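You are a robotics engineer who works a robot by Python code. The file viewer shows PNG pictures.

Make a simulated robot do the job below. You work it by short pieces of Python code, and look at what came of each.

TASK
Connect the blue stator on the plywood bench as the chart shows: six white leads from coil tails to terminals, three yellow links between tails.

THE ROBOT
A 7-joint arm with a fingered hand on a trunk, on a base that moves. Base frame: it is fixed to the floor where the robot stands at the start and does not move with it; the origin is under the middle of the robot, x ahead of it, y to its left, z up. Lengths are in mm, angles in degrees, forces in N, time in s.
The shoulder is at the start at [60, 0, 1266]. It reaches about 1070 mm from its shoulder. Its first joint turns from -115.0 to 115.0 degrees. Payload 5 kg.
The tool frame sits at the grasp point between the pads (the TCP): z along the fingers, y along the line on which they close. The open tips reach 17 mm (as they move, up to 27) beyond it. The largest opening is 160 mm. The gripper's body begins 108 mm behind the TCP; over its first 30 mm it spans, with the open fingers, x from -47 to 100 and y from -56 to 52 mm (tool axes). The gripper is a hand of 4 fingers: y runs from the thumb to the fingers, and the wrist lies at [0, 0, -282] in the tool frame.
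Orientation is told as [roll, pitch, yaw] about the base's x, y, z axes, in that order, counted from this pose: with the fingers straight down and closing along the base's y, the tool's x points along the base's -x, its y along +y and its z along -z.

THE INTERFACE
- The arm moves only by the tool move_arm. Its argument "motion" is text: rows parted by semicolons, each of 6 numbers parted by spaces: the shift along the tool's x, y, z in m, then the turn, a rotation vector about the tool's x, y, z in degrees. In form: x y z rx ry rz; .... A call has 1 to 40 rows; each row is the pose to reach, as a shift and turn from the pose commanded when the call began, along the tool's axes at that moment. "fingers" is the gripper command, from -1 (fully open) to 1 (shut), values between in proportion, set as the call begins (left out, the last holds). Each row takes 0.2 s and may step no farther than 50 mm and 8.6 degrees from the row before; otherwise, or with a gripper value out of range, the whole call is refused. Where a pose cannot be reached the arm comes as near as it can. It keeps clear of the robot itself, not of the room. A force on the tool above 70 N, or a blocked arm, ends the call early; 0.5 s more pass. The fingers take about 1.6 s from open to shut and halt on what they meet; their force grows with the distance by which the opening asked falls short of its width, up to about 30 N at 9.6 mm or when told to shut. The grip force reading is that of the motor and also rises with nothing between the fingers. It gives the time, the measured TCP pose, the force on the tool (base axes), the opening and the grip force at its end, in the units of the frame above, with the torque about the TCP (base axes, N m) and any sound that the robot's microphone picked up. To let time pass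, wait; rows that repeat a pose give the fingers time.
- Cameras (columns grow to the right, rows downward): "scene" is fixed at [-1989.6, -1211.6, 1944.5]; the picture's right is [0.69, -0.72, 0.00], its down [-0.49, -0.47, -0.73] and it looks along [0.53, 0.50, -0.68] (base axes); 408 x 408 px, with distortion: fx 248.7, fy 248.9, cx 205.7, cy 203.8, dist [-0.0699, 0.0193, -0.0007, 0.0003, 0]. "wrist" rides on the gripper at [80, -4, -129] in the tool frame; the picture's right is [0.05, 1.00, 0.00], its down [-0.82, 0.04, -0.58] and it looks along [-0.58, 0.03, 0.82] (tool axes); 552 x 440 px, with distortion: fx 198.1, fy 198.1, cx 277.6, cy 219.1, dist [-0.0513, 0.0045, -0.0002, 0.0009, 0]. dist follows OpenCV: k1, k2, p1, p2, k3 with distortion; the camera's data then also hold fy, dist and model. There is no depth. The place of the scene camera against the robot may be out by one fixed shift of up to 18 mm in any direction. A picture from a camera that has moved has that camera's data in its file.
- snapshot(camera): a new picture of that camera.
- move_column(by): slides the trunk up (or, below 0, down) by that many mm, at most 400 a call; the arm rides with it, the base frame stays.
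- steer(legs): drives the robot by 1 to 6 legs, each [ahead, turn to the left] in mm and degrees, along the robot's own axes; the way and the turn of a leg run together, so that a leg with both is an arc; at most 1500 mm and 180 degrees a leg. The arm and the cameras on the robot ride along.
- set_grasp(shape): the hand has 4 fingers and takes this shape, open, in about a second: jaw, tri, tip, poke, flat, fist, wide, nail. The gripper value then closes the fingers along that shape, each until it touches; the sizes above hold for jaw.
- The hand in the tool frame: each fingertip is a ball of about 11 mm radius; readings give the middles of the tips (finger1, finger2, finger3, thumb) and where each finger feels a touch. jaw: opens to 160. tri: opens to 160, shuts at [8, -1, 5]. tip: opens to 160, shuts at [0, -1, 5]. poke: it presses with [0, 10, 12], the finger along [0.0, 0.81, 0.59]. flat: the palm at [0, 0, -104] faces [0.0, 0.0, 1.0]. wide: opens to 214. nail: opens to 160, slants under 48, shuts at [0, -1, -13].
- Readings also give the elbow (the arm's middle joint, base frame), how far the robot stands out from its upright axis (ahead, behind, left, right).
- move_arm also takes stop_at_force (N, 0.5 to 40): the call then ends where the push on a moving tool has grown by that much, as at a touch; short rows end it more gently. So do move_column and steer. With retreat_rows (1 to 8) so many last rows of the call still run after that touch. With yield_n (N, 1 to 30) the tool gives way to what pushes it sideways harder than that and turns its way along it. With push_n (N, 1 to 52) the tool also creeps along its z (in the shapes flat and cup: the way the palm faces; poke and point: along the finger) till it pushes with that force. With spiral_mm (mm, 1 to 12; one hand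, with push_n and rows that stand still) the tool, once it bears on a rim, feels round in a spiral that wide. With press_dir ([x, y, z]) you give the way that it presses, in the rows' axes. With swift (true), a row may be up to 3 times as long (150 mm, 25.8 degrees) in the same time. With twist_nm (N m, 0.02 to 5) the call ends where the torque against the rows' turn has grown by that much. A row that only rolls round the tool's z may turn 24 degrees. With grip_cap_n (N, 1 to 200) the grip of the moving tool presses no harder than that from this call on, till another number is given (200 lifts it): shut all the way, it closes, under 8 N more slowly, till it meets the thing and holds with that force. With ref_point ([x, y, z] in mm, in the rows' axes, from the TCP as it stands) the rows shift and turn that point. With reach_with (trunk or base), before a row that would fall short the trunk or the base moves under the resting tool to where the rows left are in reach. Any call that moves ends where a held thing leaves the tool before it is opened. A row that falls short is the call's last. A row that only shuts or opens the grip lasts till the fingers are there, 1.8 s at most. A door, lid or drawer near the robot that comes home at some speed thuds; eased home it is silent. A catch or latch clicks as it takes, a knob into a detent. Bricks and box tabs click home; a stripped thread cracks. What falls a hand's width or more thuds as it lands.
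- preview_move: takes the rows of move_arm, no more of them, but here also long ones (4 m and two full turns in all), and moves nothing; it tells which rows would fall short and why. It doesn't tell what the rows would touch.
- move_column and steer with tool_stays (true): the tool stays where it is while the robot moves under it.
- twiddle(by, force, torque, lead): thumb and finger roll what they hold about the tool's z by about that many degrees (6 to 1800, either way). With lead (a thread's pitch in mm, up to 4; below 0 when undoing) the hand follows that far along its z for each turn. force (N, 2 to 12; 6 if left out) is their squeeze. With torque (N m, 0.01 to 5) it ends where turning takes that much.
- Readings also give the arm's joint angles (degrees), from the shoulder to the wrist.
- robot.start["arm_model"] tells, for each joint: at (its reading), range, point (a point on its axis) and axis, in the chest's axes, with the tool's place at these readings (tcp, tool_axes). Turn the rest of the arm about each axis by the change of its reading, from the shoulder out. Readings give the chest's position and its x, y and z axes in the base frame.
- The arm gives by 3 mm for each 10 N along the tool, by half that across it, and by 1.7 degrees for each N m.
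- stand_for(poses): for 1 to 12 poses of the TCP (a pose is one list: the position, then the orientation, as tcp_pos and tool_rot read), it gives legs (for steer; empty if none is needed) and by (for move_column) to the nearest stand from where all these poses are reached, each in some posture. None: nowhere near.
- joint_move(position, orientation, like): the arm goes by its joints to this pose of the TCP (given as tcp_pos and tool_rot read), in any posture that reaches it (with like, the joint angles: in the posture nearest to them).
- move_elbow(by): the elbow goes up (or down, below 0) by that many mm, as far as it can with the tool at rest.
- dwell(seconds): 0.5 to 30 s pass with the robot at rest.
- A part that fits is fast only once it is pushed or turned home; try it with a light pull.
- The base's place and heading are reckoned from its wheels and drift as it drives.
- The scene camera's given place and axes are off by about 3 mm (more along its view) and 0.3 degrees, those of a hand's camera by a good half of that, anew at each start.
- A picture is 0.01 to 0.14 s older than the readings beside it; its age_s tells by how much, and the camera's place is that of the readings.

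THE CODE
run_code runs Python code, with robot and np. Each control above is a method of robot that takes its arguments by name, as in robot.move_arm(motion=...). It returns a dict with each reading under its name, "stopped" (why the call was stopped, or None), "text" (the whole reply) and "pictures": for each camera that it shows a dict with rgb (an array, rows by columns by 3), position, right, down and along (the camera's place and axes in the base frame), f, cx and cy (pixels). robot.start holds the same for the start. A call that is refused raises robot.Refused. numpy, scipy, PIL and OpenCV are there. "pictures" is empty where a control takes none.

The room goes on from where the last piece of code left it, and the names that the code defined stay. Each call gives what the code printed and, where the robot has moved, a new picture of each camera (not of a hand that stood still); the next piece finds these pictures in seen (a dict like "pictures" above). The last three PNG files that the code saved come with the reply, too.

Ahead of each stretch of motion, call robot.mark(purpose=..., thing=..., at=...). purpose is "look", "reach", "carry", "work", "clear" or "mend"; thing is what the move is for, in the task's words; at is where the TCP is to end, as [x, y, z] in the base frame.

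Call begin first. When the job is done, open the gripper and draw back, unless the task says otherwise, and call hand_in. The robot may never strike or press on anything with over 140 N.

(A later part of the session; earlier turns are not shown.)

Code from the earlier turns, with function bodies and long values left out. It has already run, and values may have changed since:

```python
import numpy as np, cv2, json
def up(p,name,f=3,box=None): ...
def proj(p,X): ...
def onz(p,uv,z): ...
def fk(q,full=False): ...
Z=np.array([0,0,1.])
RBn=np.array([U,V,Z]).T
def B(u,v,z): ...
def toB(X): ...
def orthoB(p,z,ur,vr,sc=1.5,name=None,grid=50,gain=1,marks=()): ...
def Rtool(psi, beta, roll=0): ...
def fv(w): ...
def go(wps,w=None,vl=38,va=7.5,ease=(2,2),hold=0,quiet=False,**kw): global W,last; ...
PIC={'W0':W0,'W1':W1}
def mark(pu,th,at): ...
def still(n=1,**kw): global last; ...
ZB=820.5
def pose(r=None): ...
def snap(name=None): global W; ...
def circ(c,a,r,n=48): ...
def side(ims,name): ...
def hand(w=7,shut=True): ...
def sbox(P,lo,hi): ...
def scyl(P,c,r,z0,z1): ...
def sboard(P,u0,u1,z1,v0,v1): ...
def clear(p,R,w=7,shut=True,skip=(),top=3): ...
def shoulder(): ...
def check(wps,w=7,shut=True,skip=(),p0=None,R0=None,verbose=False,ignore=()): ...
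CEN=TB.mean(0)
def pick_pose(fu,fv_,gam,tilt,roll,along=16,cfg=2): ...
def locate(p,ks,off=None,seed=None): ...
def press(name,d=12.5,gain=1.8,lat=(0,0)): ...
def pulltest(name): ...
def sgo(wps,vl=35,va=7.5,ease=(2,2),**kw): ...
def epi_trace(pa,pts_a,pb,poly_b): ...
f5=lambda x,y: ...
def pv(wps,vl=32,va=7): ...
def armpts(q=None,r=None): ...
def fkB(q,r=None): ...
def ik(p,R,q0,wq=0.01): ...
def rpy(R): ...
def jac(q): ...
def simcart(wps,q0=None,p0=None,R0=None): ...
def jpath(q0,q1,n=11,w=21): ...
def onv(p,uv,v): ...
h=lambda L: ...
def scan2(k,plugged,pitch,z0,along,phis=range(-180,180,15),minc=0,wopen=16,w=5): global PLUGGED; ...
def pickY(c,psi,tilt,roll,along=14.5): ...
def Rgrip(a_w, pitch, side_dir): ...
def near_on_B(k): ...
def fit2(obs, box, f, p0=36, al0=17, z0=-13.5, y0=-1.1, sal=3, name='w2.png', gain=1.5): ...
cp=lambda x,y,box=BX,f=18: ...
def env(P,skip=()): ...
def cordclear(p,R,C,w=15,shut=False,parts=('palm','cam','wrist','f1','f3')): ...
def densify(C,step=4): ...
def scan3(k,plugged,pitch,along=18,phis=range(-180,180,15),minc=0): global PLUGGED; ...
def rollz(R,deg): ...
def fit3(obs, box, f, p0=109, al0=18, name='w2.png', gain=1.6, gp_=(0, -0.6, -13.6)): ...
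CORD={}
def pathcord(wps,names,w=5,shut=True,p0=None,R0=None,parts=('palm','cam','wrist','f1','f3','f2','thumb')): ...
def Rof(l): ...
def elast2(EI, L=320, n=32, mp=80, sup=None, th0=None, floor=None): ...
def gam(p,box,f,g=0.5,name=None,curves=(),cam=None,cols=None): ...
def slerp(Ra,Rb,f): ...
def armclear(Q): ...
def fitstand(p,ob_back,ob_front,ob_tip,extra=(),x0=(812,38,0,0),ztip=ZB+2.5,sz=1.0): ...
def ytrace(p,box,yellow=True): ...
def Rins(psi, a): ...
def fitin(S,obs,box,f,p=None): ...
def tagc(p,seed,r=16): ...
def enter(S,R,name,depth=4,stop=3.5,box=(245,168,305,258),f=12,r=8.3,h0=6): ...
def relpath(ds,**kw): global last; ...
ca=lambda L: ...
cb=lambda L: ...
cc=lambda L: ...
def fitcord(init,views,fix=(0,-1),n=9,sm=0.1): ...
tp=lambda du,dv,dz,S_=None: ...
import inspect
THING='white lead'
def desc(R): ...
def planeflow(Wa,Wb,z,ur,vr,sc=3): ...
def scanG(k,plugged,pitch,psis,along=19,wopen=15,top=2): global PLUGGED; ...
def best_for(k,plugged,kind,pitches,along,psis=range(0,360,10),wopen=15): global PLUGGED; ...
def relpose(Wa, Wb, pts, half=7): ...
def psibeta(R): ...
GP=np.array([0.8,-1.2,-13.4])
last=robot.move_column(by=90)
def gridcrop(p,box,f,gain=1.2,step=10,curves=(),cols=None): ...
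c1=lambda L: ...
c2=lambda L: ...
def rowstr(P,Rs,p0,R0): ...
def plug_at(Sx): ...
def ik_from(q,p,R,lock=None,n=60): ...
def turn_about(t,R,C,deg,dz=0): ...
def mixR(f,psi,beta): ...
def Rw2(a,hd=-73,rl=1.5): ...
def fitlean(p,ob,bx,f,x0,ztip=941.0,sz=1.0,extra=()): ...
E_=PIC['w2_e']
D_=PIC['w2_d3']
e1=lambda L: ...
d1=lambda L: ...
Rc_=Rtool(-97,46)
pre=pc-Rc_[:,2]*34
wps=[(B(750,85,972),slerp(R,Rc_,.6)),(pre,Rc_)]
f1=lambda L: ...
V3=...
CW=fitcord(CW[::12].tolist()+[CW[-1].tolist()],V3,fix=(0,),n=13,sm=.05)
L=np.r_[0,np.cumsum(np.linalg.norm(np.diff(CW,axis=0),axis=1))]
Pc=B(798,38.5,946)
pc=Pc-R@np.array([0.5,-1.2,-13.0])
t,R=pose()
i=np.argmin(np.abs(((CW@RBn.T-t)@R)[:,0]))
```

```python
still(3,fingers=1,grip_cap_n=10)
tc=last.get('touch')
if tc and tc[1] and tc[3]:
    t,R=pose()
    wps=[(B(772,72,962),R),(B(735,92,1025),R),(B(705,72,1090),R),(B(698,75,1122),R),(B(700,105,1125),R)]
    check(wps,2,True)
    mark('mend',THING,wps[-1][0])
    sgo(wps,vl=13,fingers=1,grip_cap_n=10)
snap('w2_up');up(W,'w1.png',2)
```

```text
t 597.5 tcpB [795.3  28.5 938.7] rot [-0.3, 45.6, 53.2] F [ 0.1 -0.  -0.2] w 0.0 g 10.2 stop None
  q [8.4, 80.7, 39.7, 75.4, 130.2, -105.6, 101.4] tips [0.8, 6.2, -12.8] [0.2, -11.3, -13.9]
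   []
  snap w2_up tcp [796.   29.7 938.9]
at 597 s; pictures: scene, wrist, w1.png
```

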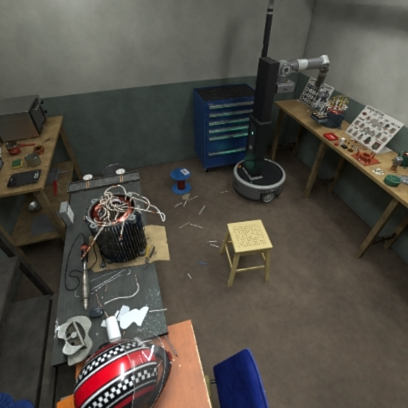

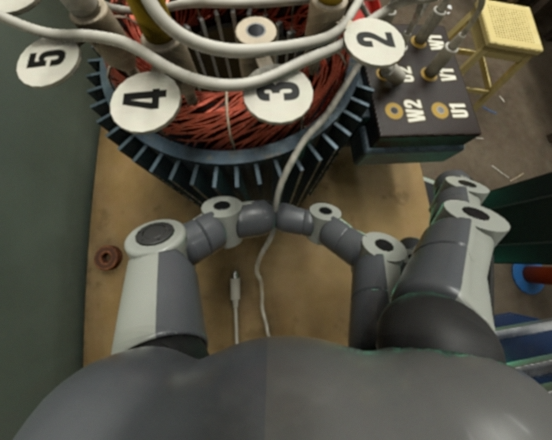

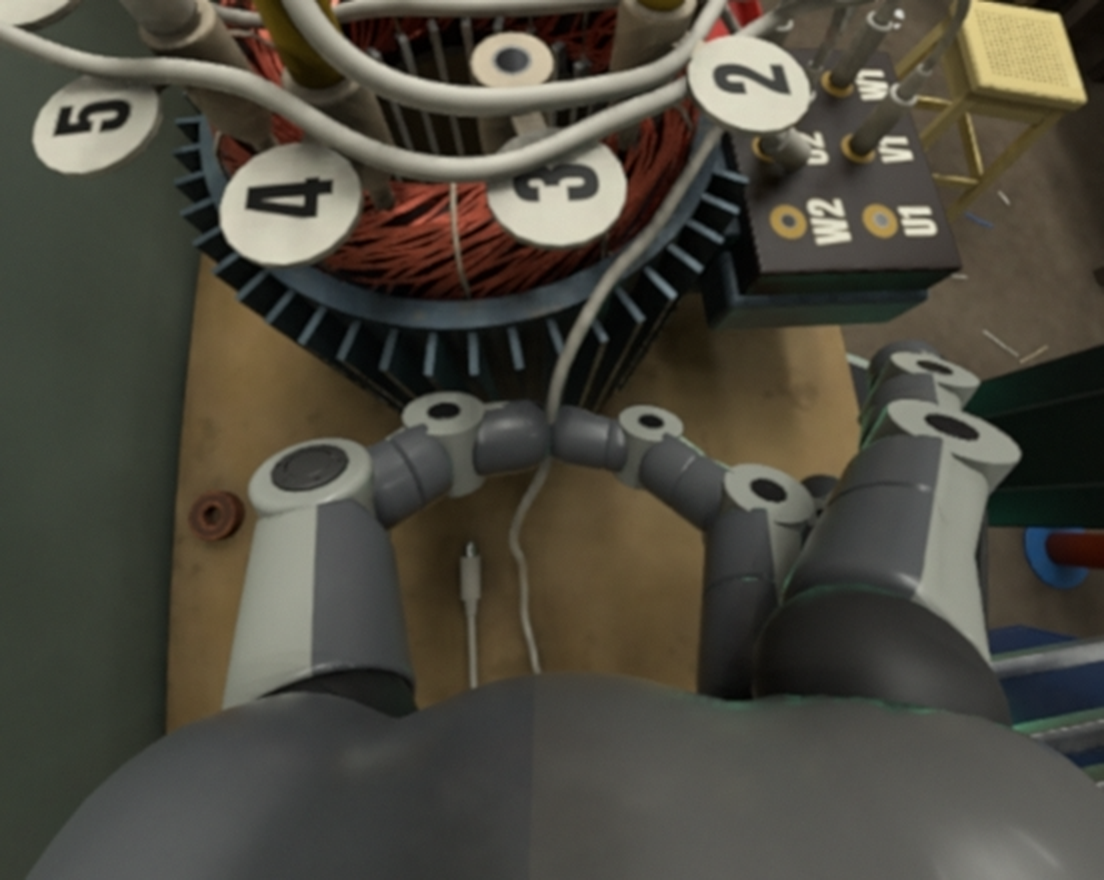

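```python
side([gam(PIC['w2_f2'],(250,175,300,255),12,.7),gam(W,(250,175,300,255),12,.7)],'w2.png');print(last['text'])
```

```text
time: 597.5
tcp_pos: [706.2, -366.8, 938.7]
tool_rot: [-0.3, 45.6, 53.2]
contact_force: [0.1, -0.1, -0.2]
mean force: [0.08, -0.04, -0.11]
torque: [0.01, 0.04, 0.03]
width: 0.0
grip_force: 10.2
shape: nail
fingertips: [[30.0, 114.4, -6.9], [0.8, 6.2, -12.8], [-29.6, 113.7, -5.4], [0.2, -11.3, -13.9]]
joint angles: [8.4, 80.7, 39.7, 75.4, 130.2, -105.6, 101.4]
elbow: [539.0, -282.3, 1394.8]
joints allow a turn about the tool's z of: [100.0, -300.0]
trunk travel left (down, up): [-971.0, 19.0]
robot x, y, heading: [161.4, -41.7, -28.5]
stands out: [724.0, 302.0, 345.0, 345.0]
chest position: [162.6, -41.1, 1363.7]
chest axes: [[0.8769, -0.4807, -0.0001], [0.4807, 0.8769, -0.0001], [0.0001, 0.0, 1.0]]
at 597 s; pictures: w2.png
```

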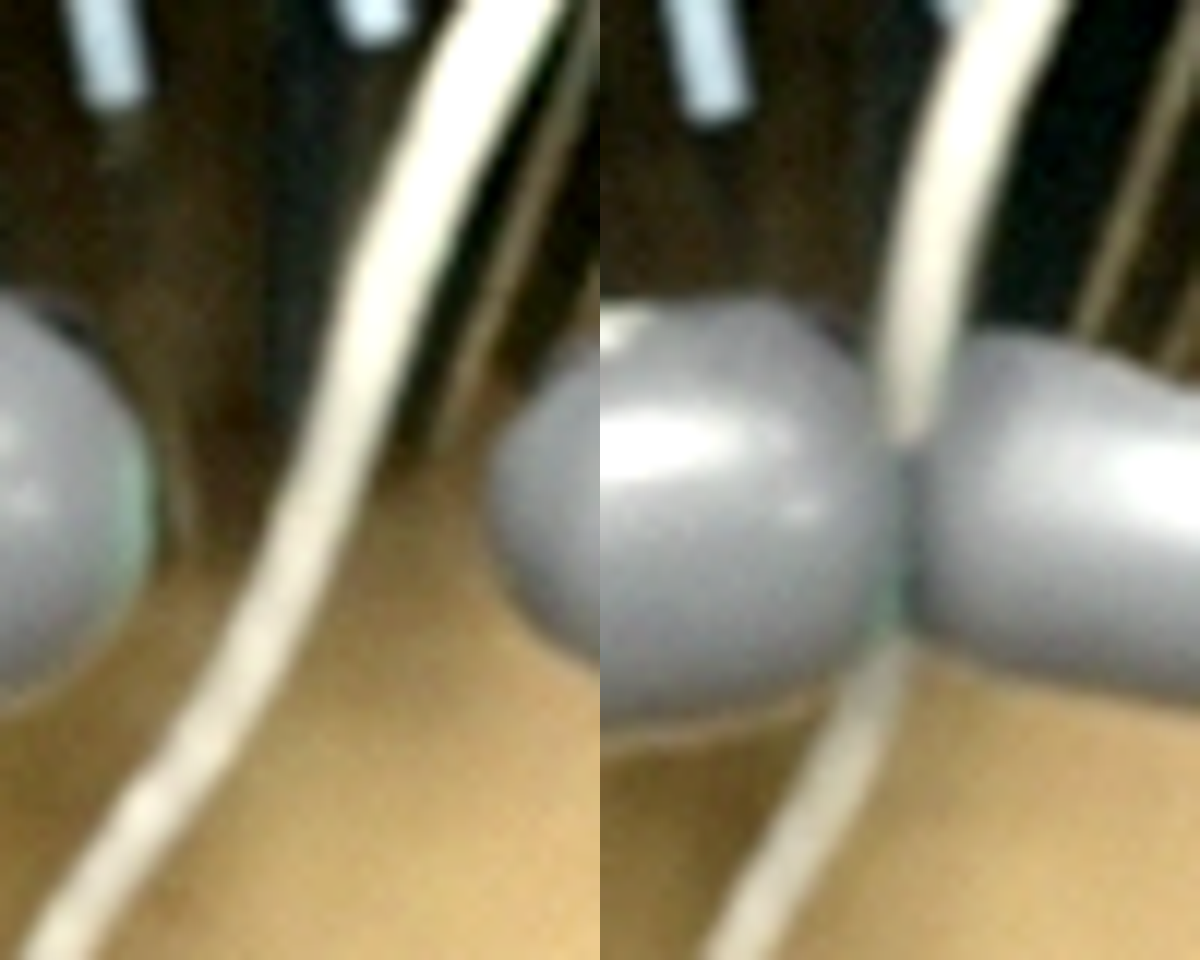

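```python
t,R=pose()
mark('mend',THING,B(700,105,1125))
sgo([(B(775,66,958),R),(B(748,85,1000),R)],vl=13,ease=(2,1),fingers=1,grip_cap_n=14)
snap('w2_up1');up(W,'w1.png',2)
```

```text
t 599.9 tcpB [ 746.6   83.5 1000. ] rot [-0.3, 45.4, 53.3] F [ 0.3 -0.4 -0.7] w 0.0 g 13.8 stop None
  q [5.6, 71.8, 41.6, 86.7, 139.0, -109.0, 110.0] tips [-0.1, 5.4, -12.8] [0.2, -11.3, -13.9]
  rows 10 err [-1.4 -1.5  0. ] [ 0.17 -0.14  0.04]
   ["joints allow a turn about the tool's z of: [90.0, -320.0]"]
  snap w2_up1 tcp [746.3  86.4 998.5]
at 600 s; pictures: scene, wrist, w1.png
```

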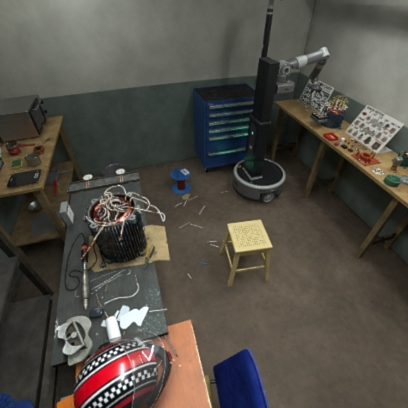

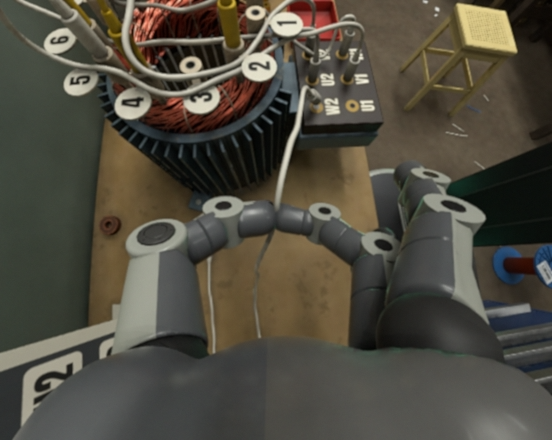

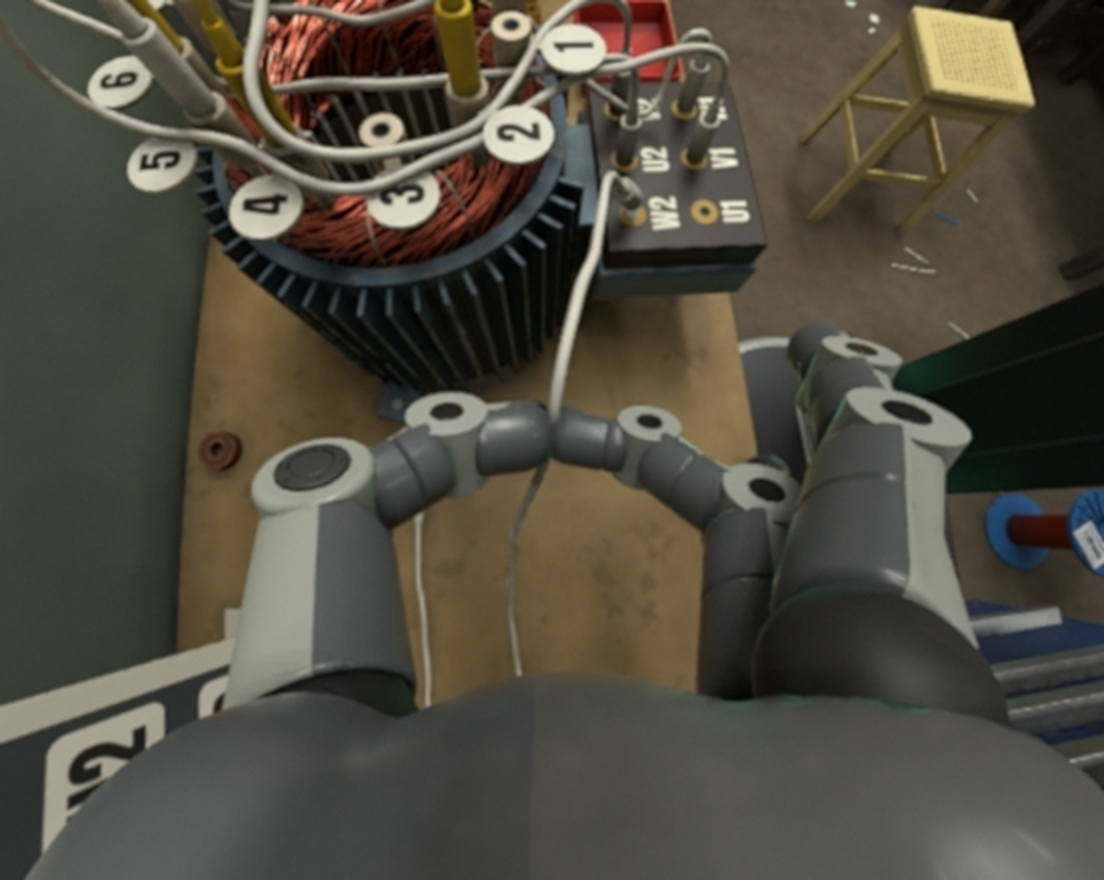

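```python
snap('w2_up2')
LOC,ob=locate(W,['3','1'])
bx=(290,65,335,125)
side([gam(W,bx,16,.7),gam(W,bx,16,.7,curves=[circ(LOC['W2'],Z,8.3),circ(LOC['W2'],Z,2.8),circ(LOC['U2'],Z,8.3)])],'w2.png');print(toB(W['position']))
```

```text
snap w2_up2 tcp [746.3  86.4 998.5]
shift [ 0.8  1.3 -1.1] [ 0.02 -0.01  0.02] res {'3': [-0.0, -0.0], '1': [0.0, 0.0]}
[ 754.04596564  120.65182014 1145.        ]
at 600 s; pictures: w2.png
```

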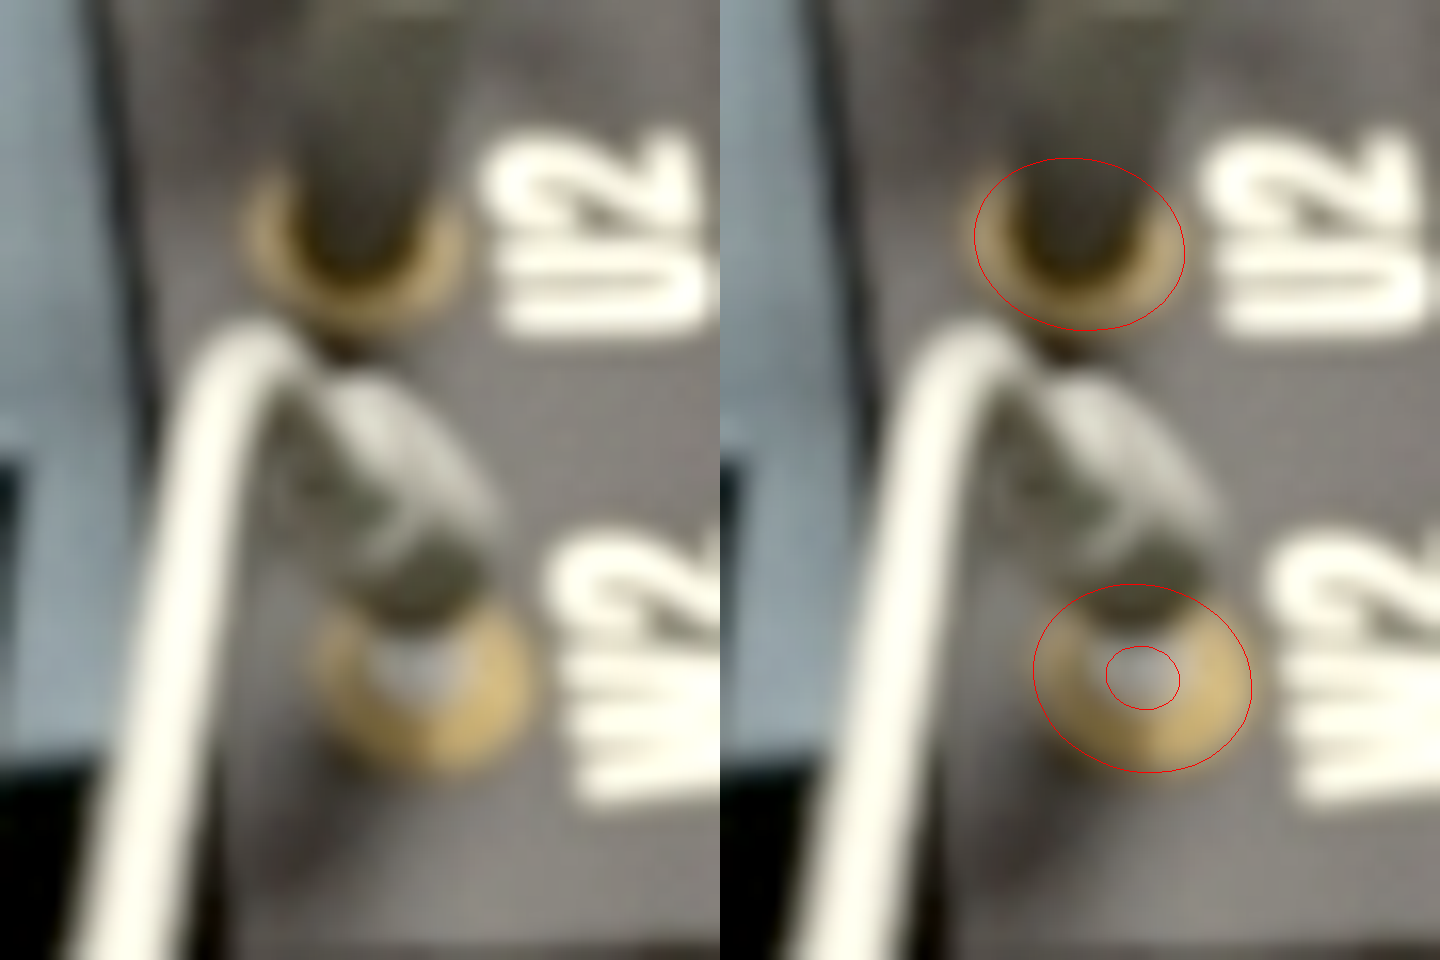

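```python
t,R=pose()
wps=[(B(722,72,1055),R),(B(702,66,1108),R),(B(700,95,1120),R),(B(700,115,1105),R)]
check(wps,2,True)
sgo(wps,vl=11,fingers=1,grip_cap_n=14)
snap('w2_up3');up(W,'w1.png',2)
```

```text
n 12 wrist dist 553 611 min at 7 [(64.3, 'thumb', 'tags', 1), (86.2, 'thumb', 'stator', 0), (92.9, 'thumb', 'tails', 1), (93.0, 'thumb', 'coil', 0), (104.6, 'thumb', 'plug2', 3)]
t 604.2 tcpB [ 700.9  111.8 1105.4] rot [-0.4, 45.5, 53.3] F [-0.7  0.3 -0.2] w 0.0 g 13.9 stop None
  q [5.1, 57.4, 44.6, 97.7, 151.2, -112.7, 113.5] tips [-0.1, 5.4, -12.8] [0.2, -11.3, -13.9]
  rows 19 err [ 0.9 -3.2  0.4] [ 0.09 -0.1   0.04]
   ["joints allow a turn about the tool's z of: [80.0, -320.0]"]
  snap w2_up3 tcp [ 700.1  114.1 1105.6]
at 604 s; pictures: scene, wrist, w1.png
```

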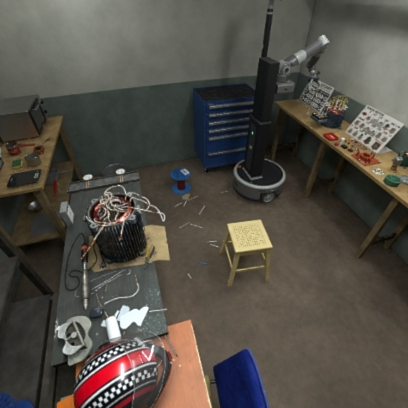

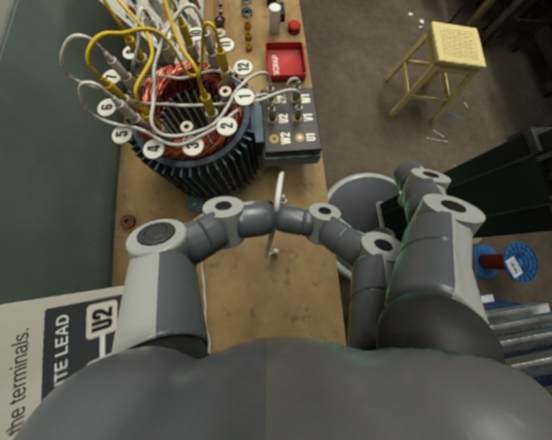

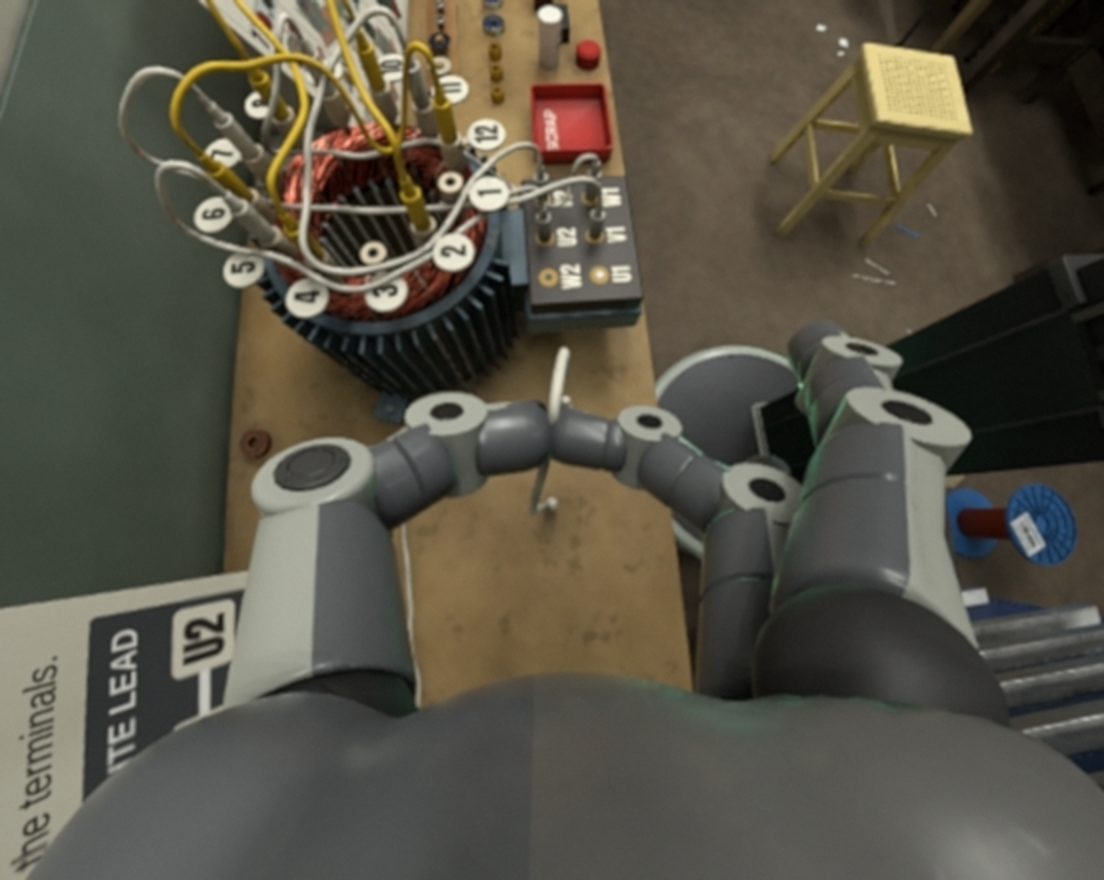

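```python
t,R=pose()
for nm,uv,z in (('F',(274,252),850),('N',(283,202),965)): print(nm,toB(onz(W,uv,z)).round())
Ra=Rtool(-92,40);Rb=Rtool(-88,30)
wps1=[(B(660,215,1112),Ra),(B(622,320,1104),Ra),(B(622,315,1085),Ra),(B(624,262,1040),Ra)]
wps2=[(B(700,252,1005),Ra),(B(706,238,985),Ra),(B(702,165,972),Rb),(B(690,85,900),Rb)]
check(wps1+wps2,2,True);print(pv(wps1+wps2));Q,em=simcart(wps1+wps2);print(Q[::8].round(),em)
```

```text
F [701. 143. 850.]
N [684.  72. 965.]
n 41 wrist dist 542 639 min at 39 [(50.9, 'f3', 'bench', 40), (68.3, 'f1', 'box', 40), (72.9, 'f1', 'board', 40), (86.0, 'cam', 'tags', 40), (87.1, 'thumb', 'stator', 40)]
(22, 'every row is in reach')
[[   4.   57.   45.   98.  152. -113.  114.]
 [  -1.   57.   50.   99.  154. -111.  117.]
 [ -11.   62.   53.   91.  161. -120.  126.]
 [ -14.   61.   42.   95.  154. -104.  118.]
 [ -13.   68.   38.   83.  150. -103.  110.]
 [   1.   65.   40.   98.  133.  -85.  102.]
 [   9.   68.   36.  104.  121.  -76.  101.]] 0.054110063011005405
at 608 s; pictures: scene, wrist
```

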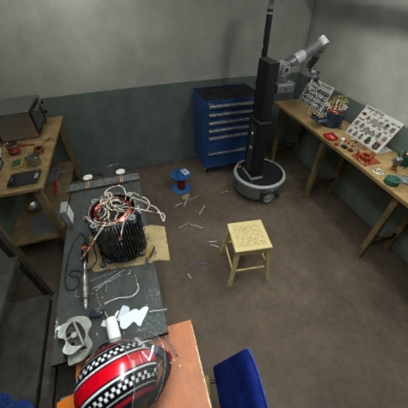

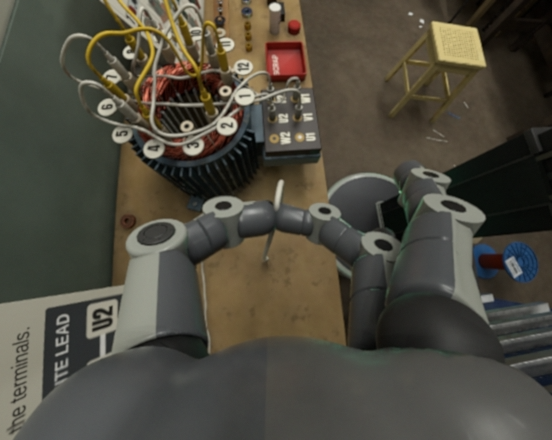

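```python
mark('mend',THING,wps2[-1][0])
wps1=[(B(662,215,1112),Ra),(B(626,305,1106),Ra),(B(622,305,1082),Ra),(B(622,255,1035),Ra)]
sgo(wps1,vl=15,va=3,ease=(3,2),fingers=1,grip_cap_n=14)
snap('w2_lay1');up(W,'w1.png',2)
```

```text
t 612.8 tcpB [ 623.5  253.7 1035.4] rot [0.1, 39.9, 58.4] F [ 0.5  0.4 -0.4] w 0.0 g 13.5 stop None
  q [-8.6, 64.9, 46.7, 97.2, 149.9, -106.4, 122.2] tips [-0.1, 5.4, -12.8] [0.2, -11.3, -13.9]
  rows 23 err [ 1.5 -1.3  0.4] [ 0.13  0.01 -0.16]
   ["joints allow a turn about the tool's z of: [70.0, -340.0]"]
  snap w2_lay1 tcp [ 623.8  254.3 1036.4]
at 613 s; pictures: scene, wrist, w1.png
```

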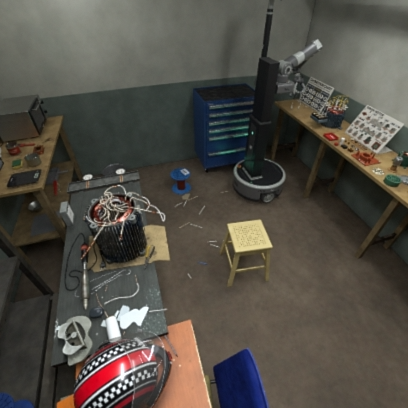

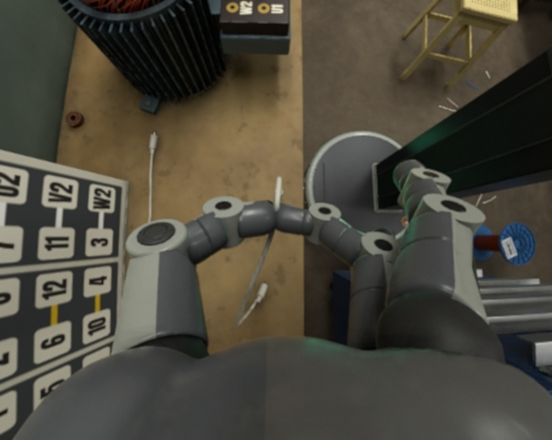

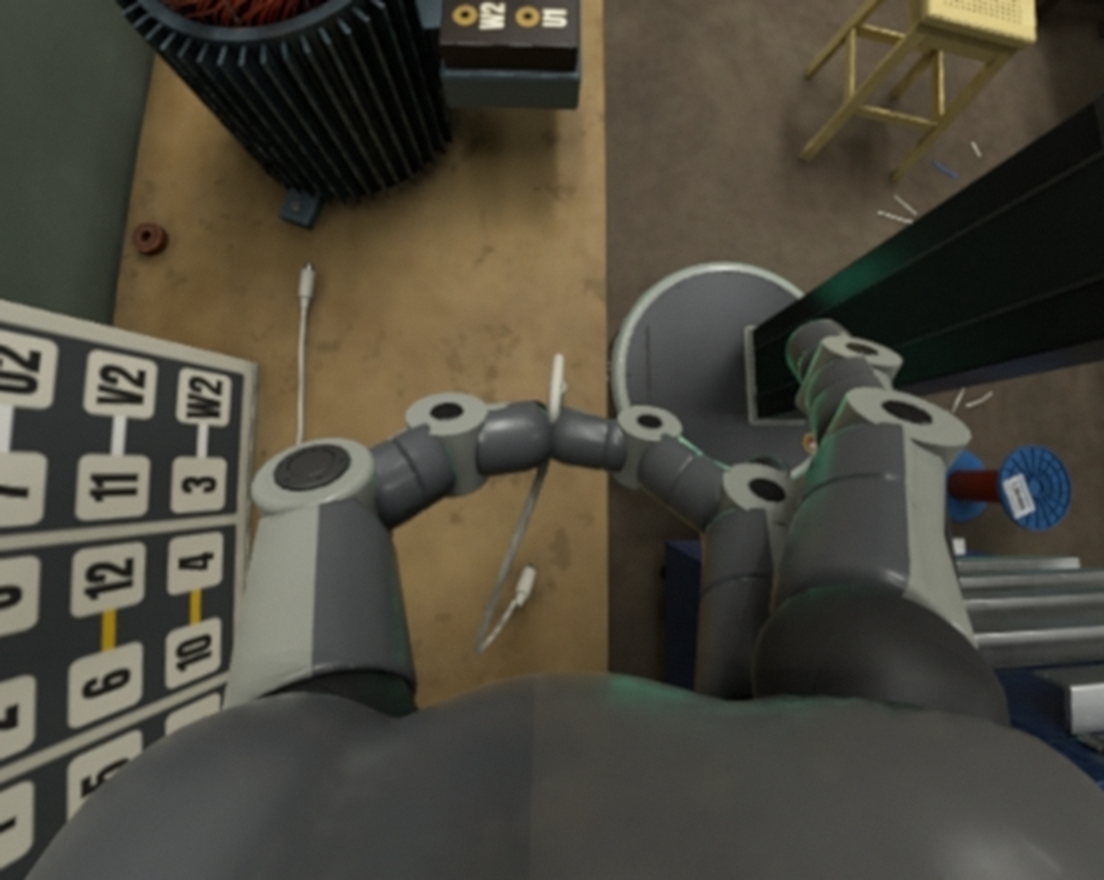

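```python
wps2=[(B(630,250,990),Ra),(B(632,218,945),Ra),(B(672,190,915),Rb),(B(725,190,880),Rb)]
check(wps2,2,True)
mark('mend',THING,wps2[-1][0])
sgo(wps2,vl=13,va=3,fingers=1,grip_cap_n=14)
snap('w2_lay2');up(W,'w1.png',2)
```

```text
n 16 wrist dist 566 621 min at 10 [(30.9, 'f3', 'bench', 15), (122.8, 'thumb', 'chart', 15), (158.6, 'cam', 'tags', 15), (170.8, 'cam', 'stator', 15), (173.2, 'f1', 'box', 12)]
t 617.3 tcpB [726.  190.  876.7] rot [0.0, 30.1, 62.7] F [-0.1 -0.8 -0.3] w 0.0 g 13.9 stop None
  q [3.4, 82.6, 46.0, 86.4, 122.2, -91.2, 104.4] tips [-0.1, 5.4, -12.8] [0.2, -11.3, -13.9]
  rows 20 err [ 1.   0.  -3.3] [-0.09  0.05  0.2 ]
   ["joints allow a turn about the tool's z of: [100.0, -270.0]"]
  snap w2_lay2 tcp [724.7 190.6 878.8]
at 617 s; pictures: scene, wrist, w1.png
```

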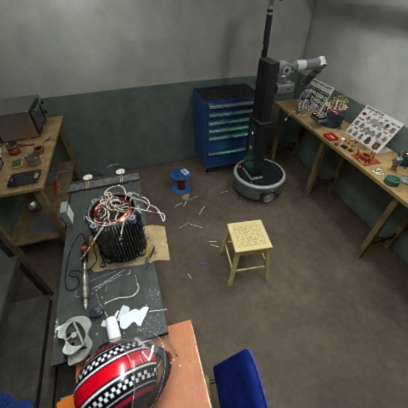

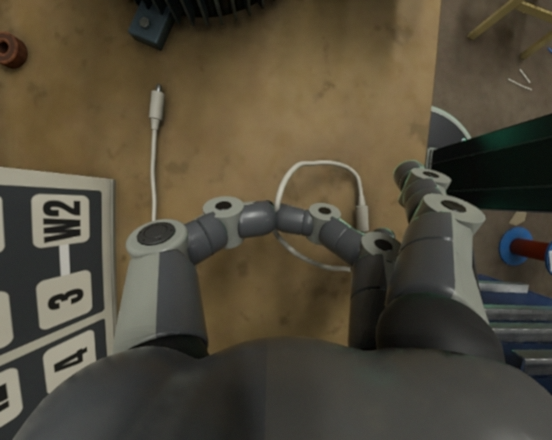

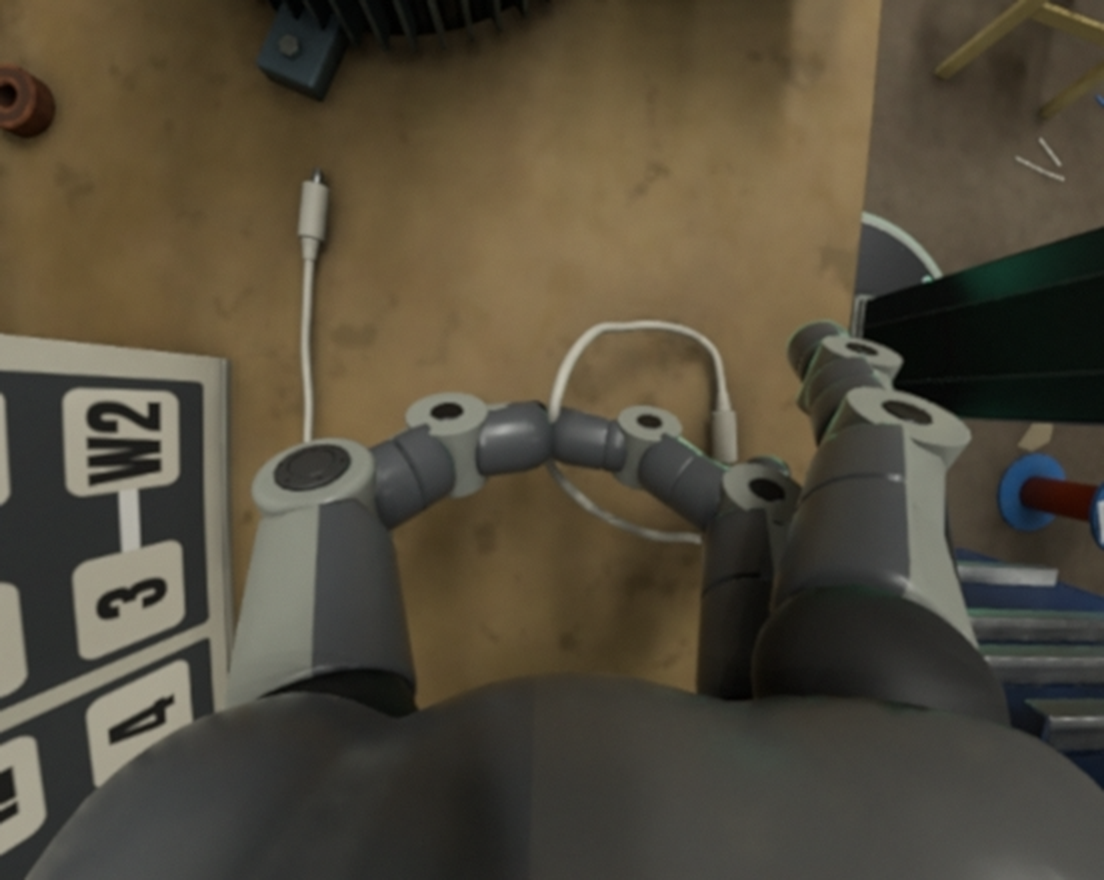

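```python
print(toB(onz(W,(362.5,206),ZB+5.7)).round(1),toB(onz(W,(364,230),ZB+5.7)).round(1))
still(2,fingers=fv(22))
t,R=pose()
pg,Rg=pick_pose(620,228,93,13,0,16)
mark('reach',THING,pg)
wps=[(t+B(-20,0,35),slerp(R,Rg,.25)),(B(650,205,905),slerp(R,Rg,.75)),(pg+[0,0,48],Rg)]
sgo(wps,w=20,vl=26,va=6)
snap('w2_h2');orthoB(W,ZB+3,(540,800),(100,420),3,'o1.png',gain=1.4,grid=20)
```

```text
[635.  182.7 826.2] [630.3 207.7 826.2]
t 621.6 tcpB [725.8 189.8 877.2] rot [0.0, 30.0, 62.8] F [-0.4  0.  -0.6] w 22.6 g 0.0 stop None
  q [3.4, 82.5, 46.0, 86.6, 122.1, -91.1, 104.5] tips [-0.1, 22.3, -11.5] [0.7, -24.0, -14.3]
   []
t 624.2 tcpB [618.8 213.5 872.1] rot [-0.3, -12.8, 63.3] F [ 0.2 -1.   0.3] w 20.1 g 0.0 stop None
  q [40.5, 88.1, 56.9, 118.9, 91.9, -55.8, 93.1] tips [-0.2, 19.4, -12.1] [-0.1, -22.6, -13.8]
  rows 10 err [-0.5  0.9  3.2] [-0.31 -0.17 -0.27]
   ["joints allow a turn about the tool's z of: [80.0, -260.0]", 'heard: thud, thud']
  snap w2_h2 tcp [618.4 212.4 871.5]
at 624 s; pictures: scene, wrist, o1.png
```

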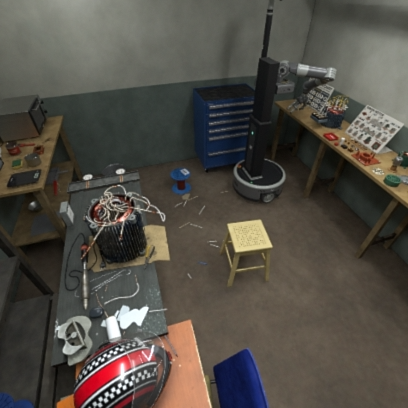

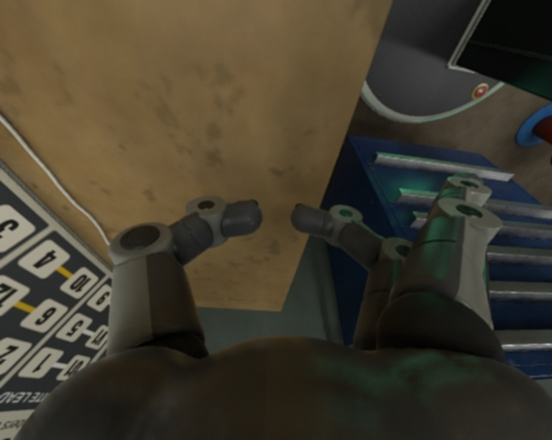

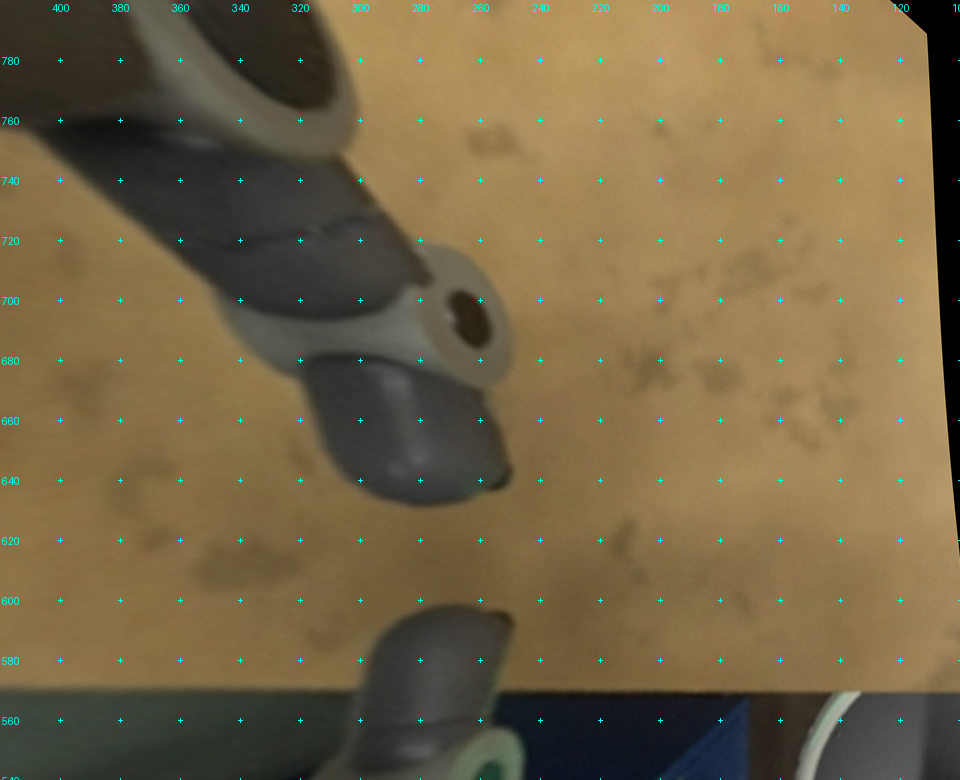

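```python
SC=robot.snapshot(camera='scene')['pictures']['scene']
print({k:(v if k!='rgb' else v.shape) for k,v in SC.items()})
print(proj(SC,B(540,280,0)),proj(SC,B(567,0,820)),proj(SC,B(567,635,820)))
def box3(u0,u1,v0,v1,z): return np.array([B(u0,v0,z),B(u1,v0,z),B(u1,v1,z),B(u0,v1,z),B(u0,v0,z)])
gridcrop(SC,(215,70,345,215),7,gain=1.6,curves=[box3(450,650,150,450,0)]).save('w1.png')
gridcrop(W,(290,0,552,300),3,gain=2.0,curves=[box3(450,650,150,450,0)],step=20).save('w2.png')
```

```text
{'position': array([-1989.6, -1211.6,  1944.5]), 'right': array([ 0.6906, -0.7232,  0.    ]), 'down': array([-0.4947, -0.4724, -0.7294]), 'along': array([ 0.5275,  0.5037, -0.6841]), 'f': 248.7, 'cx': 205.7, 'cy': 203.8, 'fy': 248.9, 'dist': array([-0.0699,  0.0193, -0.0007,  0.0003,  0.    ]), 'model': 'radial', 'age_s': 0.11, 'rgb': (408, 408, 3)}
[275.64000122 171.64865742] [305.50252367 122.29187706] [275.78122779 100.25986259]
at 624 s; pictures: w1.png, w2.png
```

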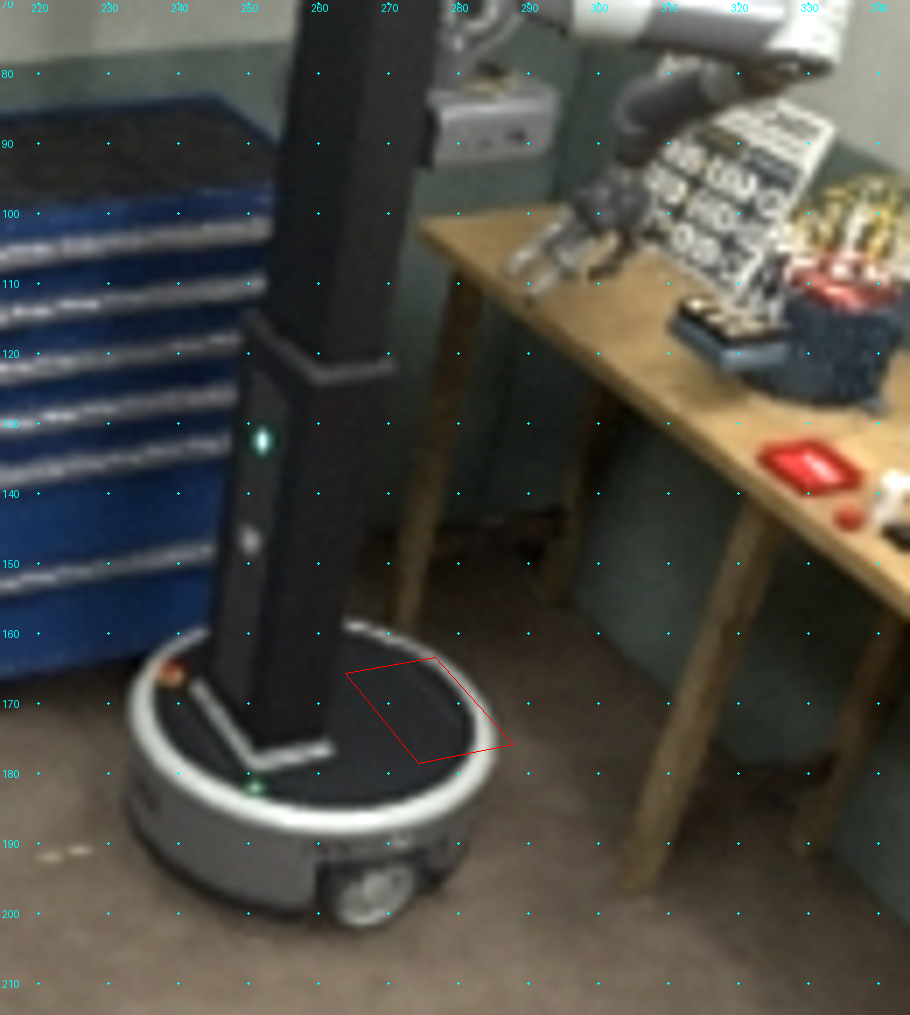

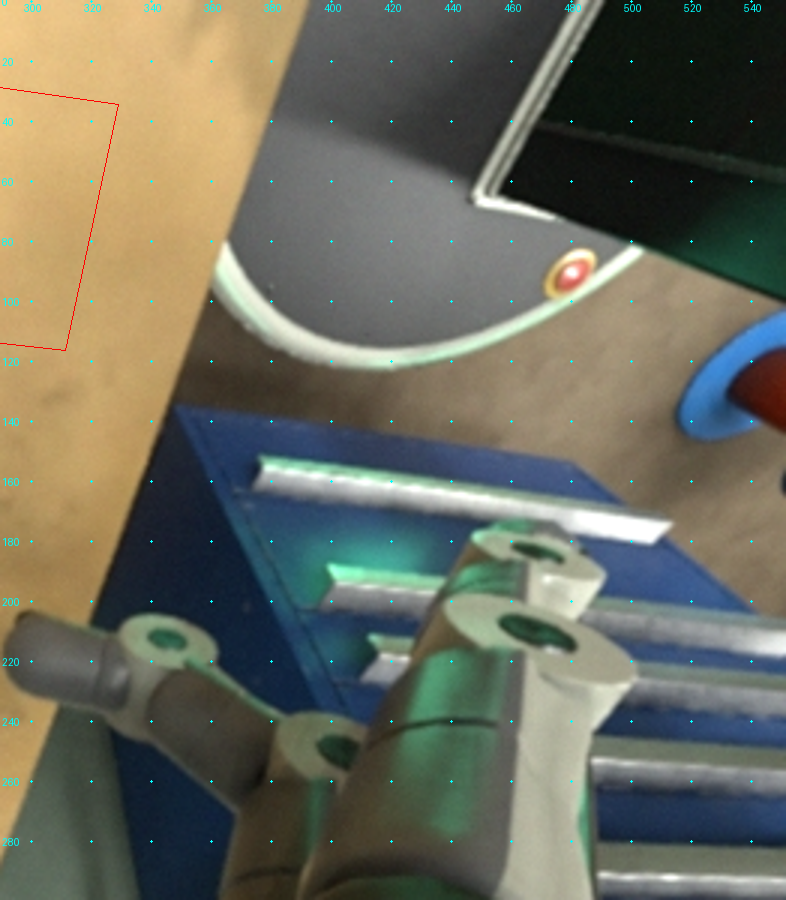

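```python
print(armpts().round());print(last['text']);print(toB(np.array([161.4,-41.7,0])))
print(robot.start['arm_model'])
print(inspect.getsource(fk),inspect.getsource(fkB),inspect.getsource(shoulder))
# earlier wrist views of the floor/base/cabinet/legs
for nm,uv in (('legL foot',(273,160)),('legL top',(281,107)),('legM foot',(306,196)),('legM back foot',(331,190)),('legL back foot',(294,154)),('cab front-left-bottom',(197,169))):
    print(nm,toB(onz(SC,uv,0 if 'top' not in nm else 780)).round())
```

```text
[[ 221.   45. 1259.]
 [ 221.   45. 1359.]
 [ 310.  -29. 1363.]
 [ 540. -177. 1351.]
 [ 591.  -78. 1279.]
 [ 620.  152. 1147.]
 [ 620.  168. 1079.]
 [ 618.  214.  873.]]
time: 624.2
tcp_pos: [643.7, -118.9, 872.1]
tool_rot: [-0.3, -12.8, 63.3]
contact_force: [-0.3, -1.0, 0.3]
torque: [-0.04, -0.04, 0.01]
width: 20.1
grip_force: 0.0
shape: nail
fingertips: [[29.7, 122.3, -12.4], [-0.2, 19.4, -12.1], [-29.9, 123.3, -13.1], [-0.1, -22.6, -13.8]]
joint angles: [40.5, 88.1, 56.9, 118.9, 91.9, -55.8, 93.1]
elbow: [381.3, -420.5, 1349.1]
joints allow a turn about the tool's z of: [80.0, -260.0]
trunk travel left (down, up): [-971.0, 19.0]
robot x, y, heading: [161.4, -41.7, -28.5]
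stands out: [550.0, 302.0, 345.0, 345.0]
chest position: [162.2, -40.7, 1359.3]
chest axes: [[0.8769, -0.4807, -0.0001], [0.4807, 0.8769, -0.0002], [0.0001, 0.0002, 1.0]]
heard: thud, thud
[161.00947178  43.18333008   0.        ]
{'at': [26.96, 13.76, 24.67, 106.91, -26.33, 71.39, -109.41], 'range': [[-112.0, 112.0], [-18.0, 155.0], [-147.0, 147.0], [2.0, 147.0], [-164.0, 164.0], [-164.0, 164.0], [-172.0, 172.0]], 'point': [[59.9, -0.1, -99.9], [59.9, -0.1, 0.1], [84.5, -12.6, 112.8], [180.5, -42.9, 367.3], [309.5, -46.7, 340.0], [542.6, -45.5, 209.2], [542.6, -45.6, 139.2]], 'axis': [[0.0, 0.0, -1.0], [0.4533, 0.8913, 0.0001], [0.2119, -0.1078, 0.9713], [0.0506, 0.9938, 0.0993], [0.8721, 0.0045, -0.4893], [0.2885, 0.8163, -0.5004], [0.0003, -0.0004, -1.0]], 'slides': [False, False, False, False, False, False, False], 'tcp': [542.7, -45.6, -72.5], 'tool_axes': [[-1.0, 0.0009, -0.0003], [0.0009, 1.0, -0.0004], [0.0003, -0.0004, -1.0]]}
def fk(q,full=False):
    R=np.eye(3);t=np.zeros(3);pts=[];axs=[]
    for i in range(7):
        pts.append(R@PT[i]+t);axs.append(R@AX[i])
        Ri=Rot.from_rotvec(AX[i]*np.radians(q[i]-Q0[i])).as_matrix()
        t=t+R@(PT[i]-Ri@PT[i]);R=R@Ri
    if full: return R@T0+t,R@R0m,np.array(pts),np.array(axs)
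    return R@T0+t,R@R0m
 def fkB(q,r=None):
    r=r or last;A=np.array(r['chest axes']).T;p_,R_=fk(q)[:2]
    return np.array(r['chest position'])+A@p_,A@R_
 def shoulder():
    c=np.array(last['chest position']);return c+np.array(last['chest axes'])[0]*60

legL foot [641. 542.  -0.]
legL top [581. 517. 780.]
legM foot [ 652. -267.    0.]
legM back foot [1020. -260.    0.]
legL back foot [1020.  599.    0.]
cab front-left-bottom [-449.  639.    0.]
at 624 s; pictures: none, as the robot has not moved
```

```python
BC=np.array([161.0,43.2])
def room(P):
    E={'benchtop':sbox(P,(567,-2000,770),(1050,640,821)),'base':scyl(P,BC,305,0,290),'legL':sbox(P,(590,500,0),(680,600,780)),'legM':sbox(P,(600,-320,0),(690,-220,780)),'cab':sbox(P,(-460,620,0),(420,1150,1050)),'floor':P[:,2],'wall':1050-P[:,0],
       'stator':scyl(P,CEN,115,820,1150),'box':sbox(P,(598,-158,820),(720,-25,1010)),'chart':sboard(P,895,986,1089,172,592)}
    return E
def roomcheck(Q,dz=0,w=20,shut=False,top=4):
    best={}
    H=hand(w,shut);A=np.concatenate(list(H.values()));nm=sum([[k]*len(v) for k,v in H.items()],[])
    for i,q in enumerate(Q):
        ap=armpts(q)+[0,0,dz if np.isscalar(dz) else dz[i]];p,R=fkB(q);p=p+[0,0,dz if np.isscalar(dz) else dz[i]]
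        L=np.concatenate([np.linspace(ap[j],ap[j+1],8) for j in range(2,6)]);P=np.vstack([L,toB(p+A[:,:3]@R.T)]);rad=np.r_[[58]*len(L),A[:,3]];names=['upper']*8+['elbow']*8+['fore']*8+['wr']*8+nm
        for k,d in room(P).items():
            d=d-rad;j=d.argmin()
            if k not in best or d[j]<best[k][0]: best[k]=(round(float(d[j])),names[j],k,i)
    return sorted(best.values())[:top]
t,R=pose();Rl=Rtool(-90,8)
wps=[(B(540,265,905),slerp(R,Rl,.5)),(B(460,320,860),Rl),(B(445,345,720),Rl)]
Q,em=simcart(wps);print(Q[-1].round(),em,armpts(Q[-1]).round()[3]);print(roomcheck(Q));print(pv(wps))
```

```text
[ -6. 102.  46. 104.  87. -70. 141.] 0.002931169806610861 [ 588.  115. 1251.]
[(38, 'thumb', 'benchtop', 25), (100, 'fore', 'stator', 0), (117, 'cam', 'box', 0), (144, 'palm', 'legL', 29)]
(14, 'every row is in reach')
at 624 s; pictures: scene, wrist
```

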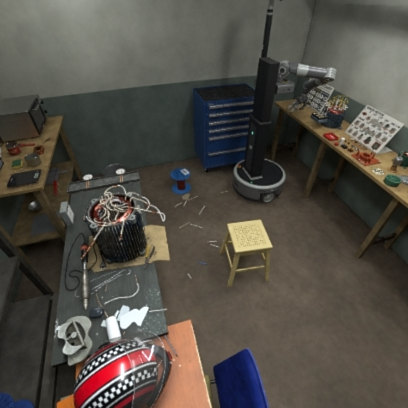

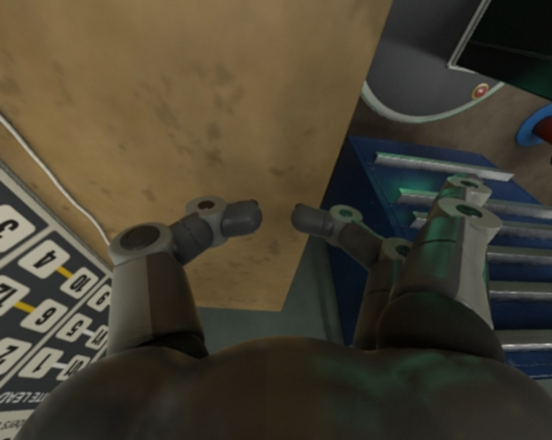

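```python
mark('mend',THING,B(520,300,20))
wps=[(B(535,265,908),slerp(R,Rl,.5)),(B(452,320,860),Rl),(B(435,340,720),Rl)]
sgo(wps,vl=34,va=6)
snap('fl_a');up(W,'w1.png',2);orthoB(W,3,(300,800),(0,600),1.6,'o1.png',gain=2.2,grid=50)
```

```text
t 627.1 tcpB [435.7 341.5 718.9] rot [0.0, 7.9, 60.6] F [-0.2  1.3  0.4] w 20.1 g 0.0 stop None
  q [-5.4, 103.0, 46.2, 104.6, 86.1, -70.6, 142.3] tips [-0.2, 19.4, -12.1] [-0.1, -22.6, -13.8]
  rows 13 err [ 0.7  1.5 -1.1] [ 0.09 -0.05  0.1 ]
   ["joints allow a turn about the tool's z of: [30.0, -310.0]"]
  snap fl_a tcp [435.9 341.  720.3]
at 627 s; pictures: scene, wrist, w1.png, o1.png
```

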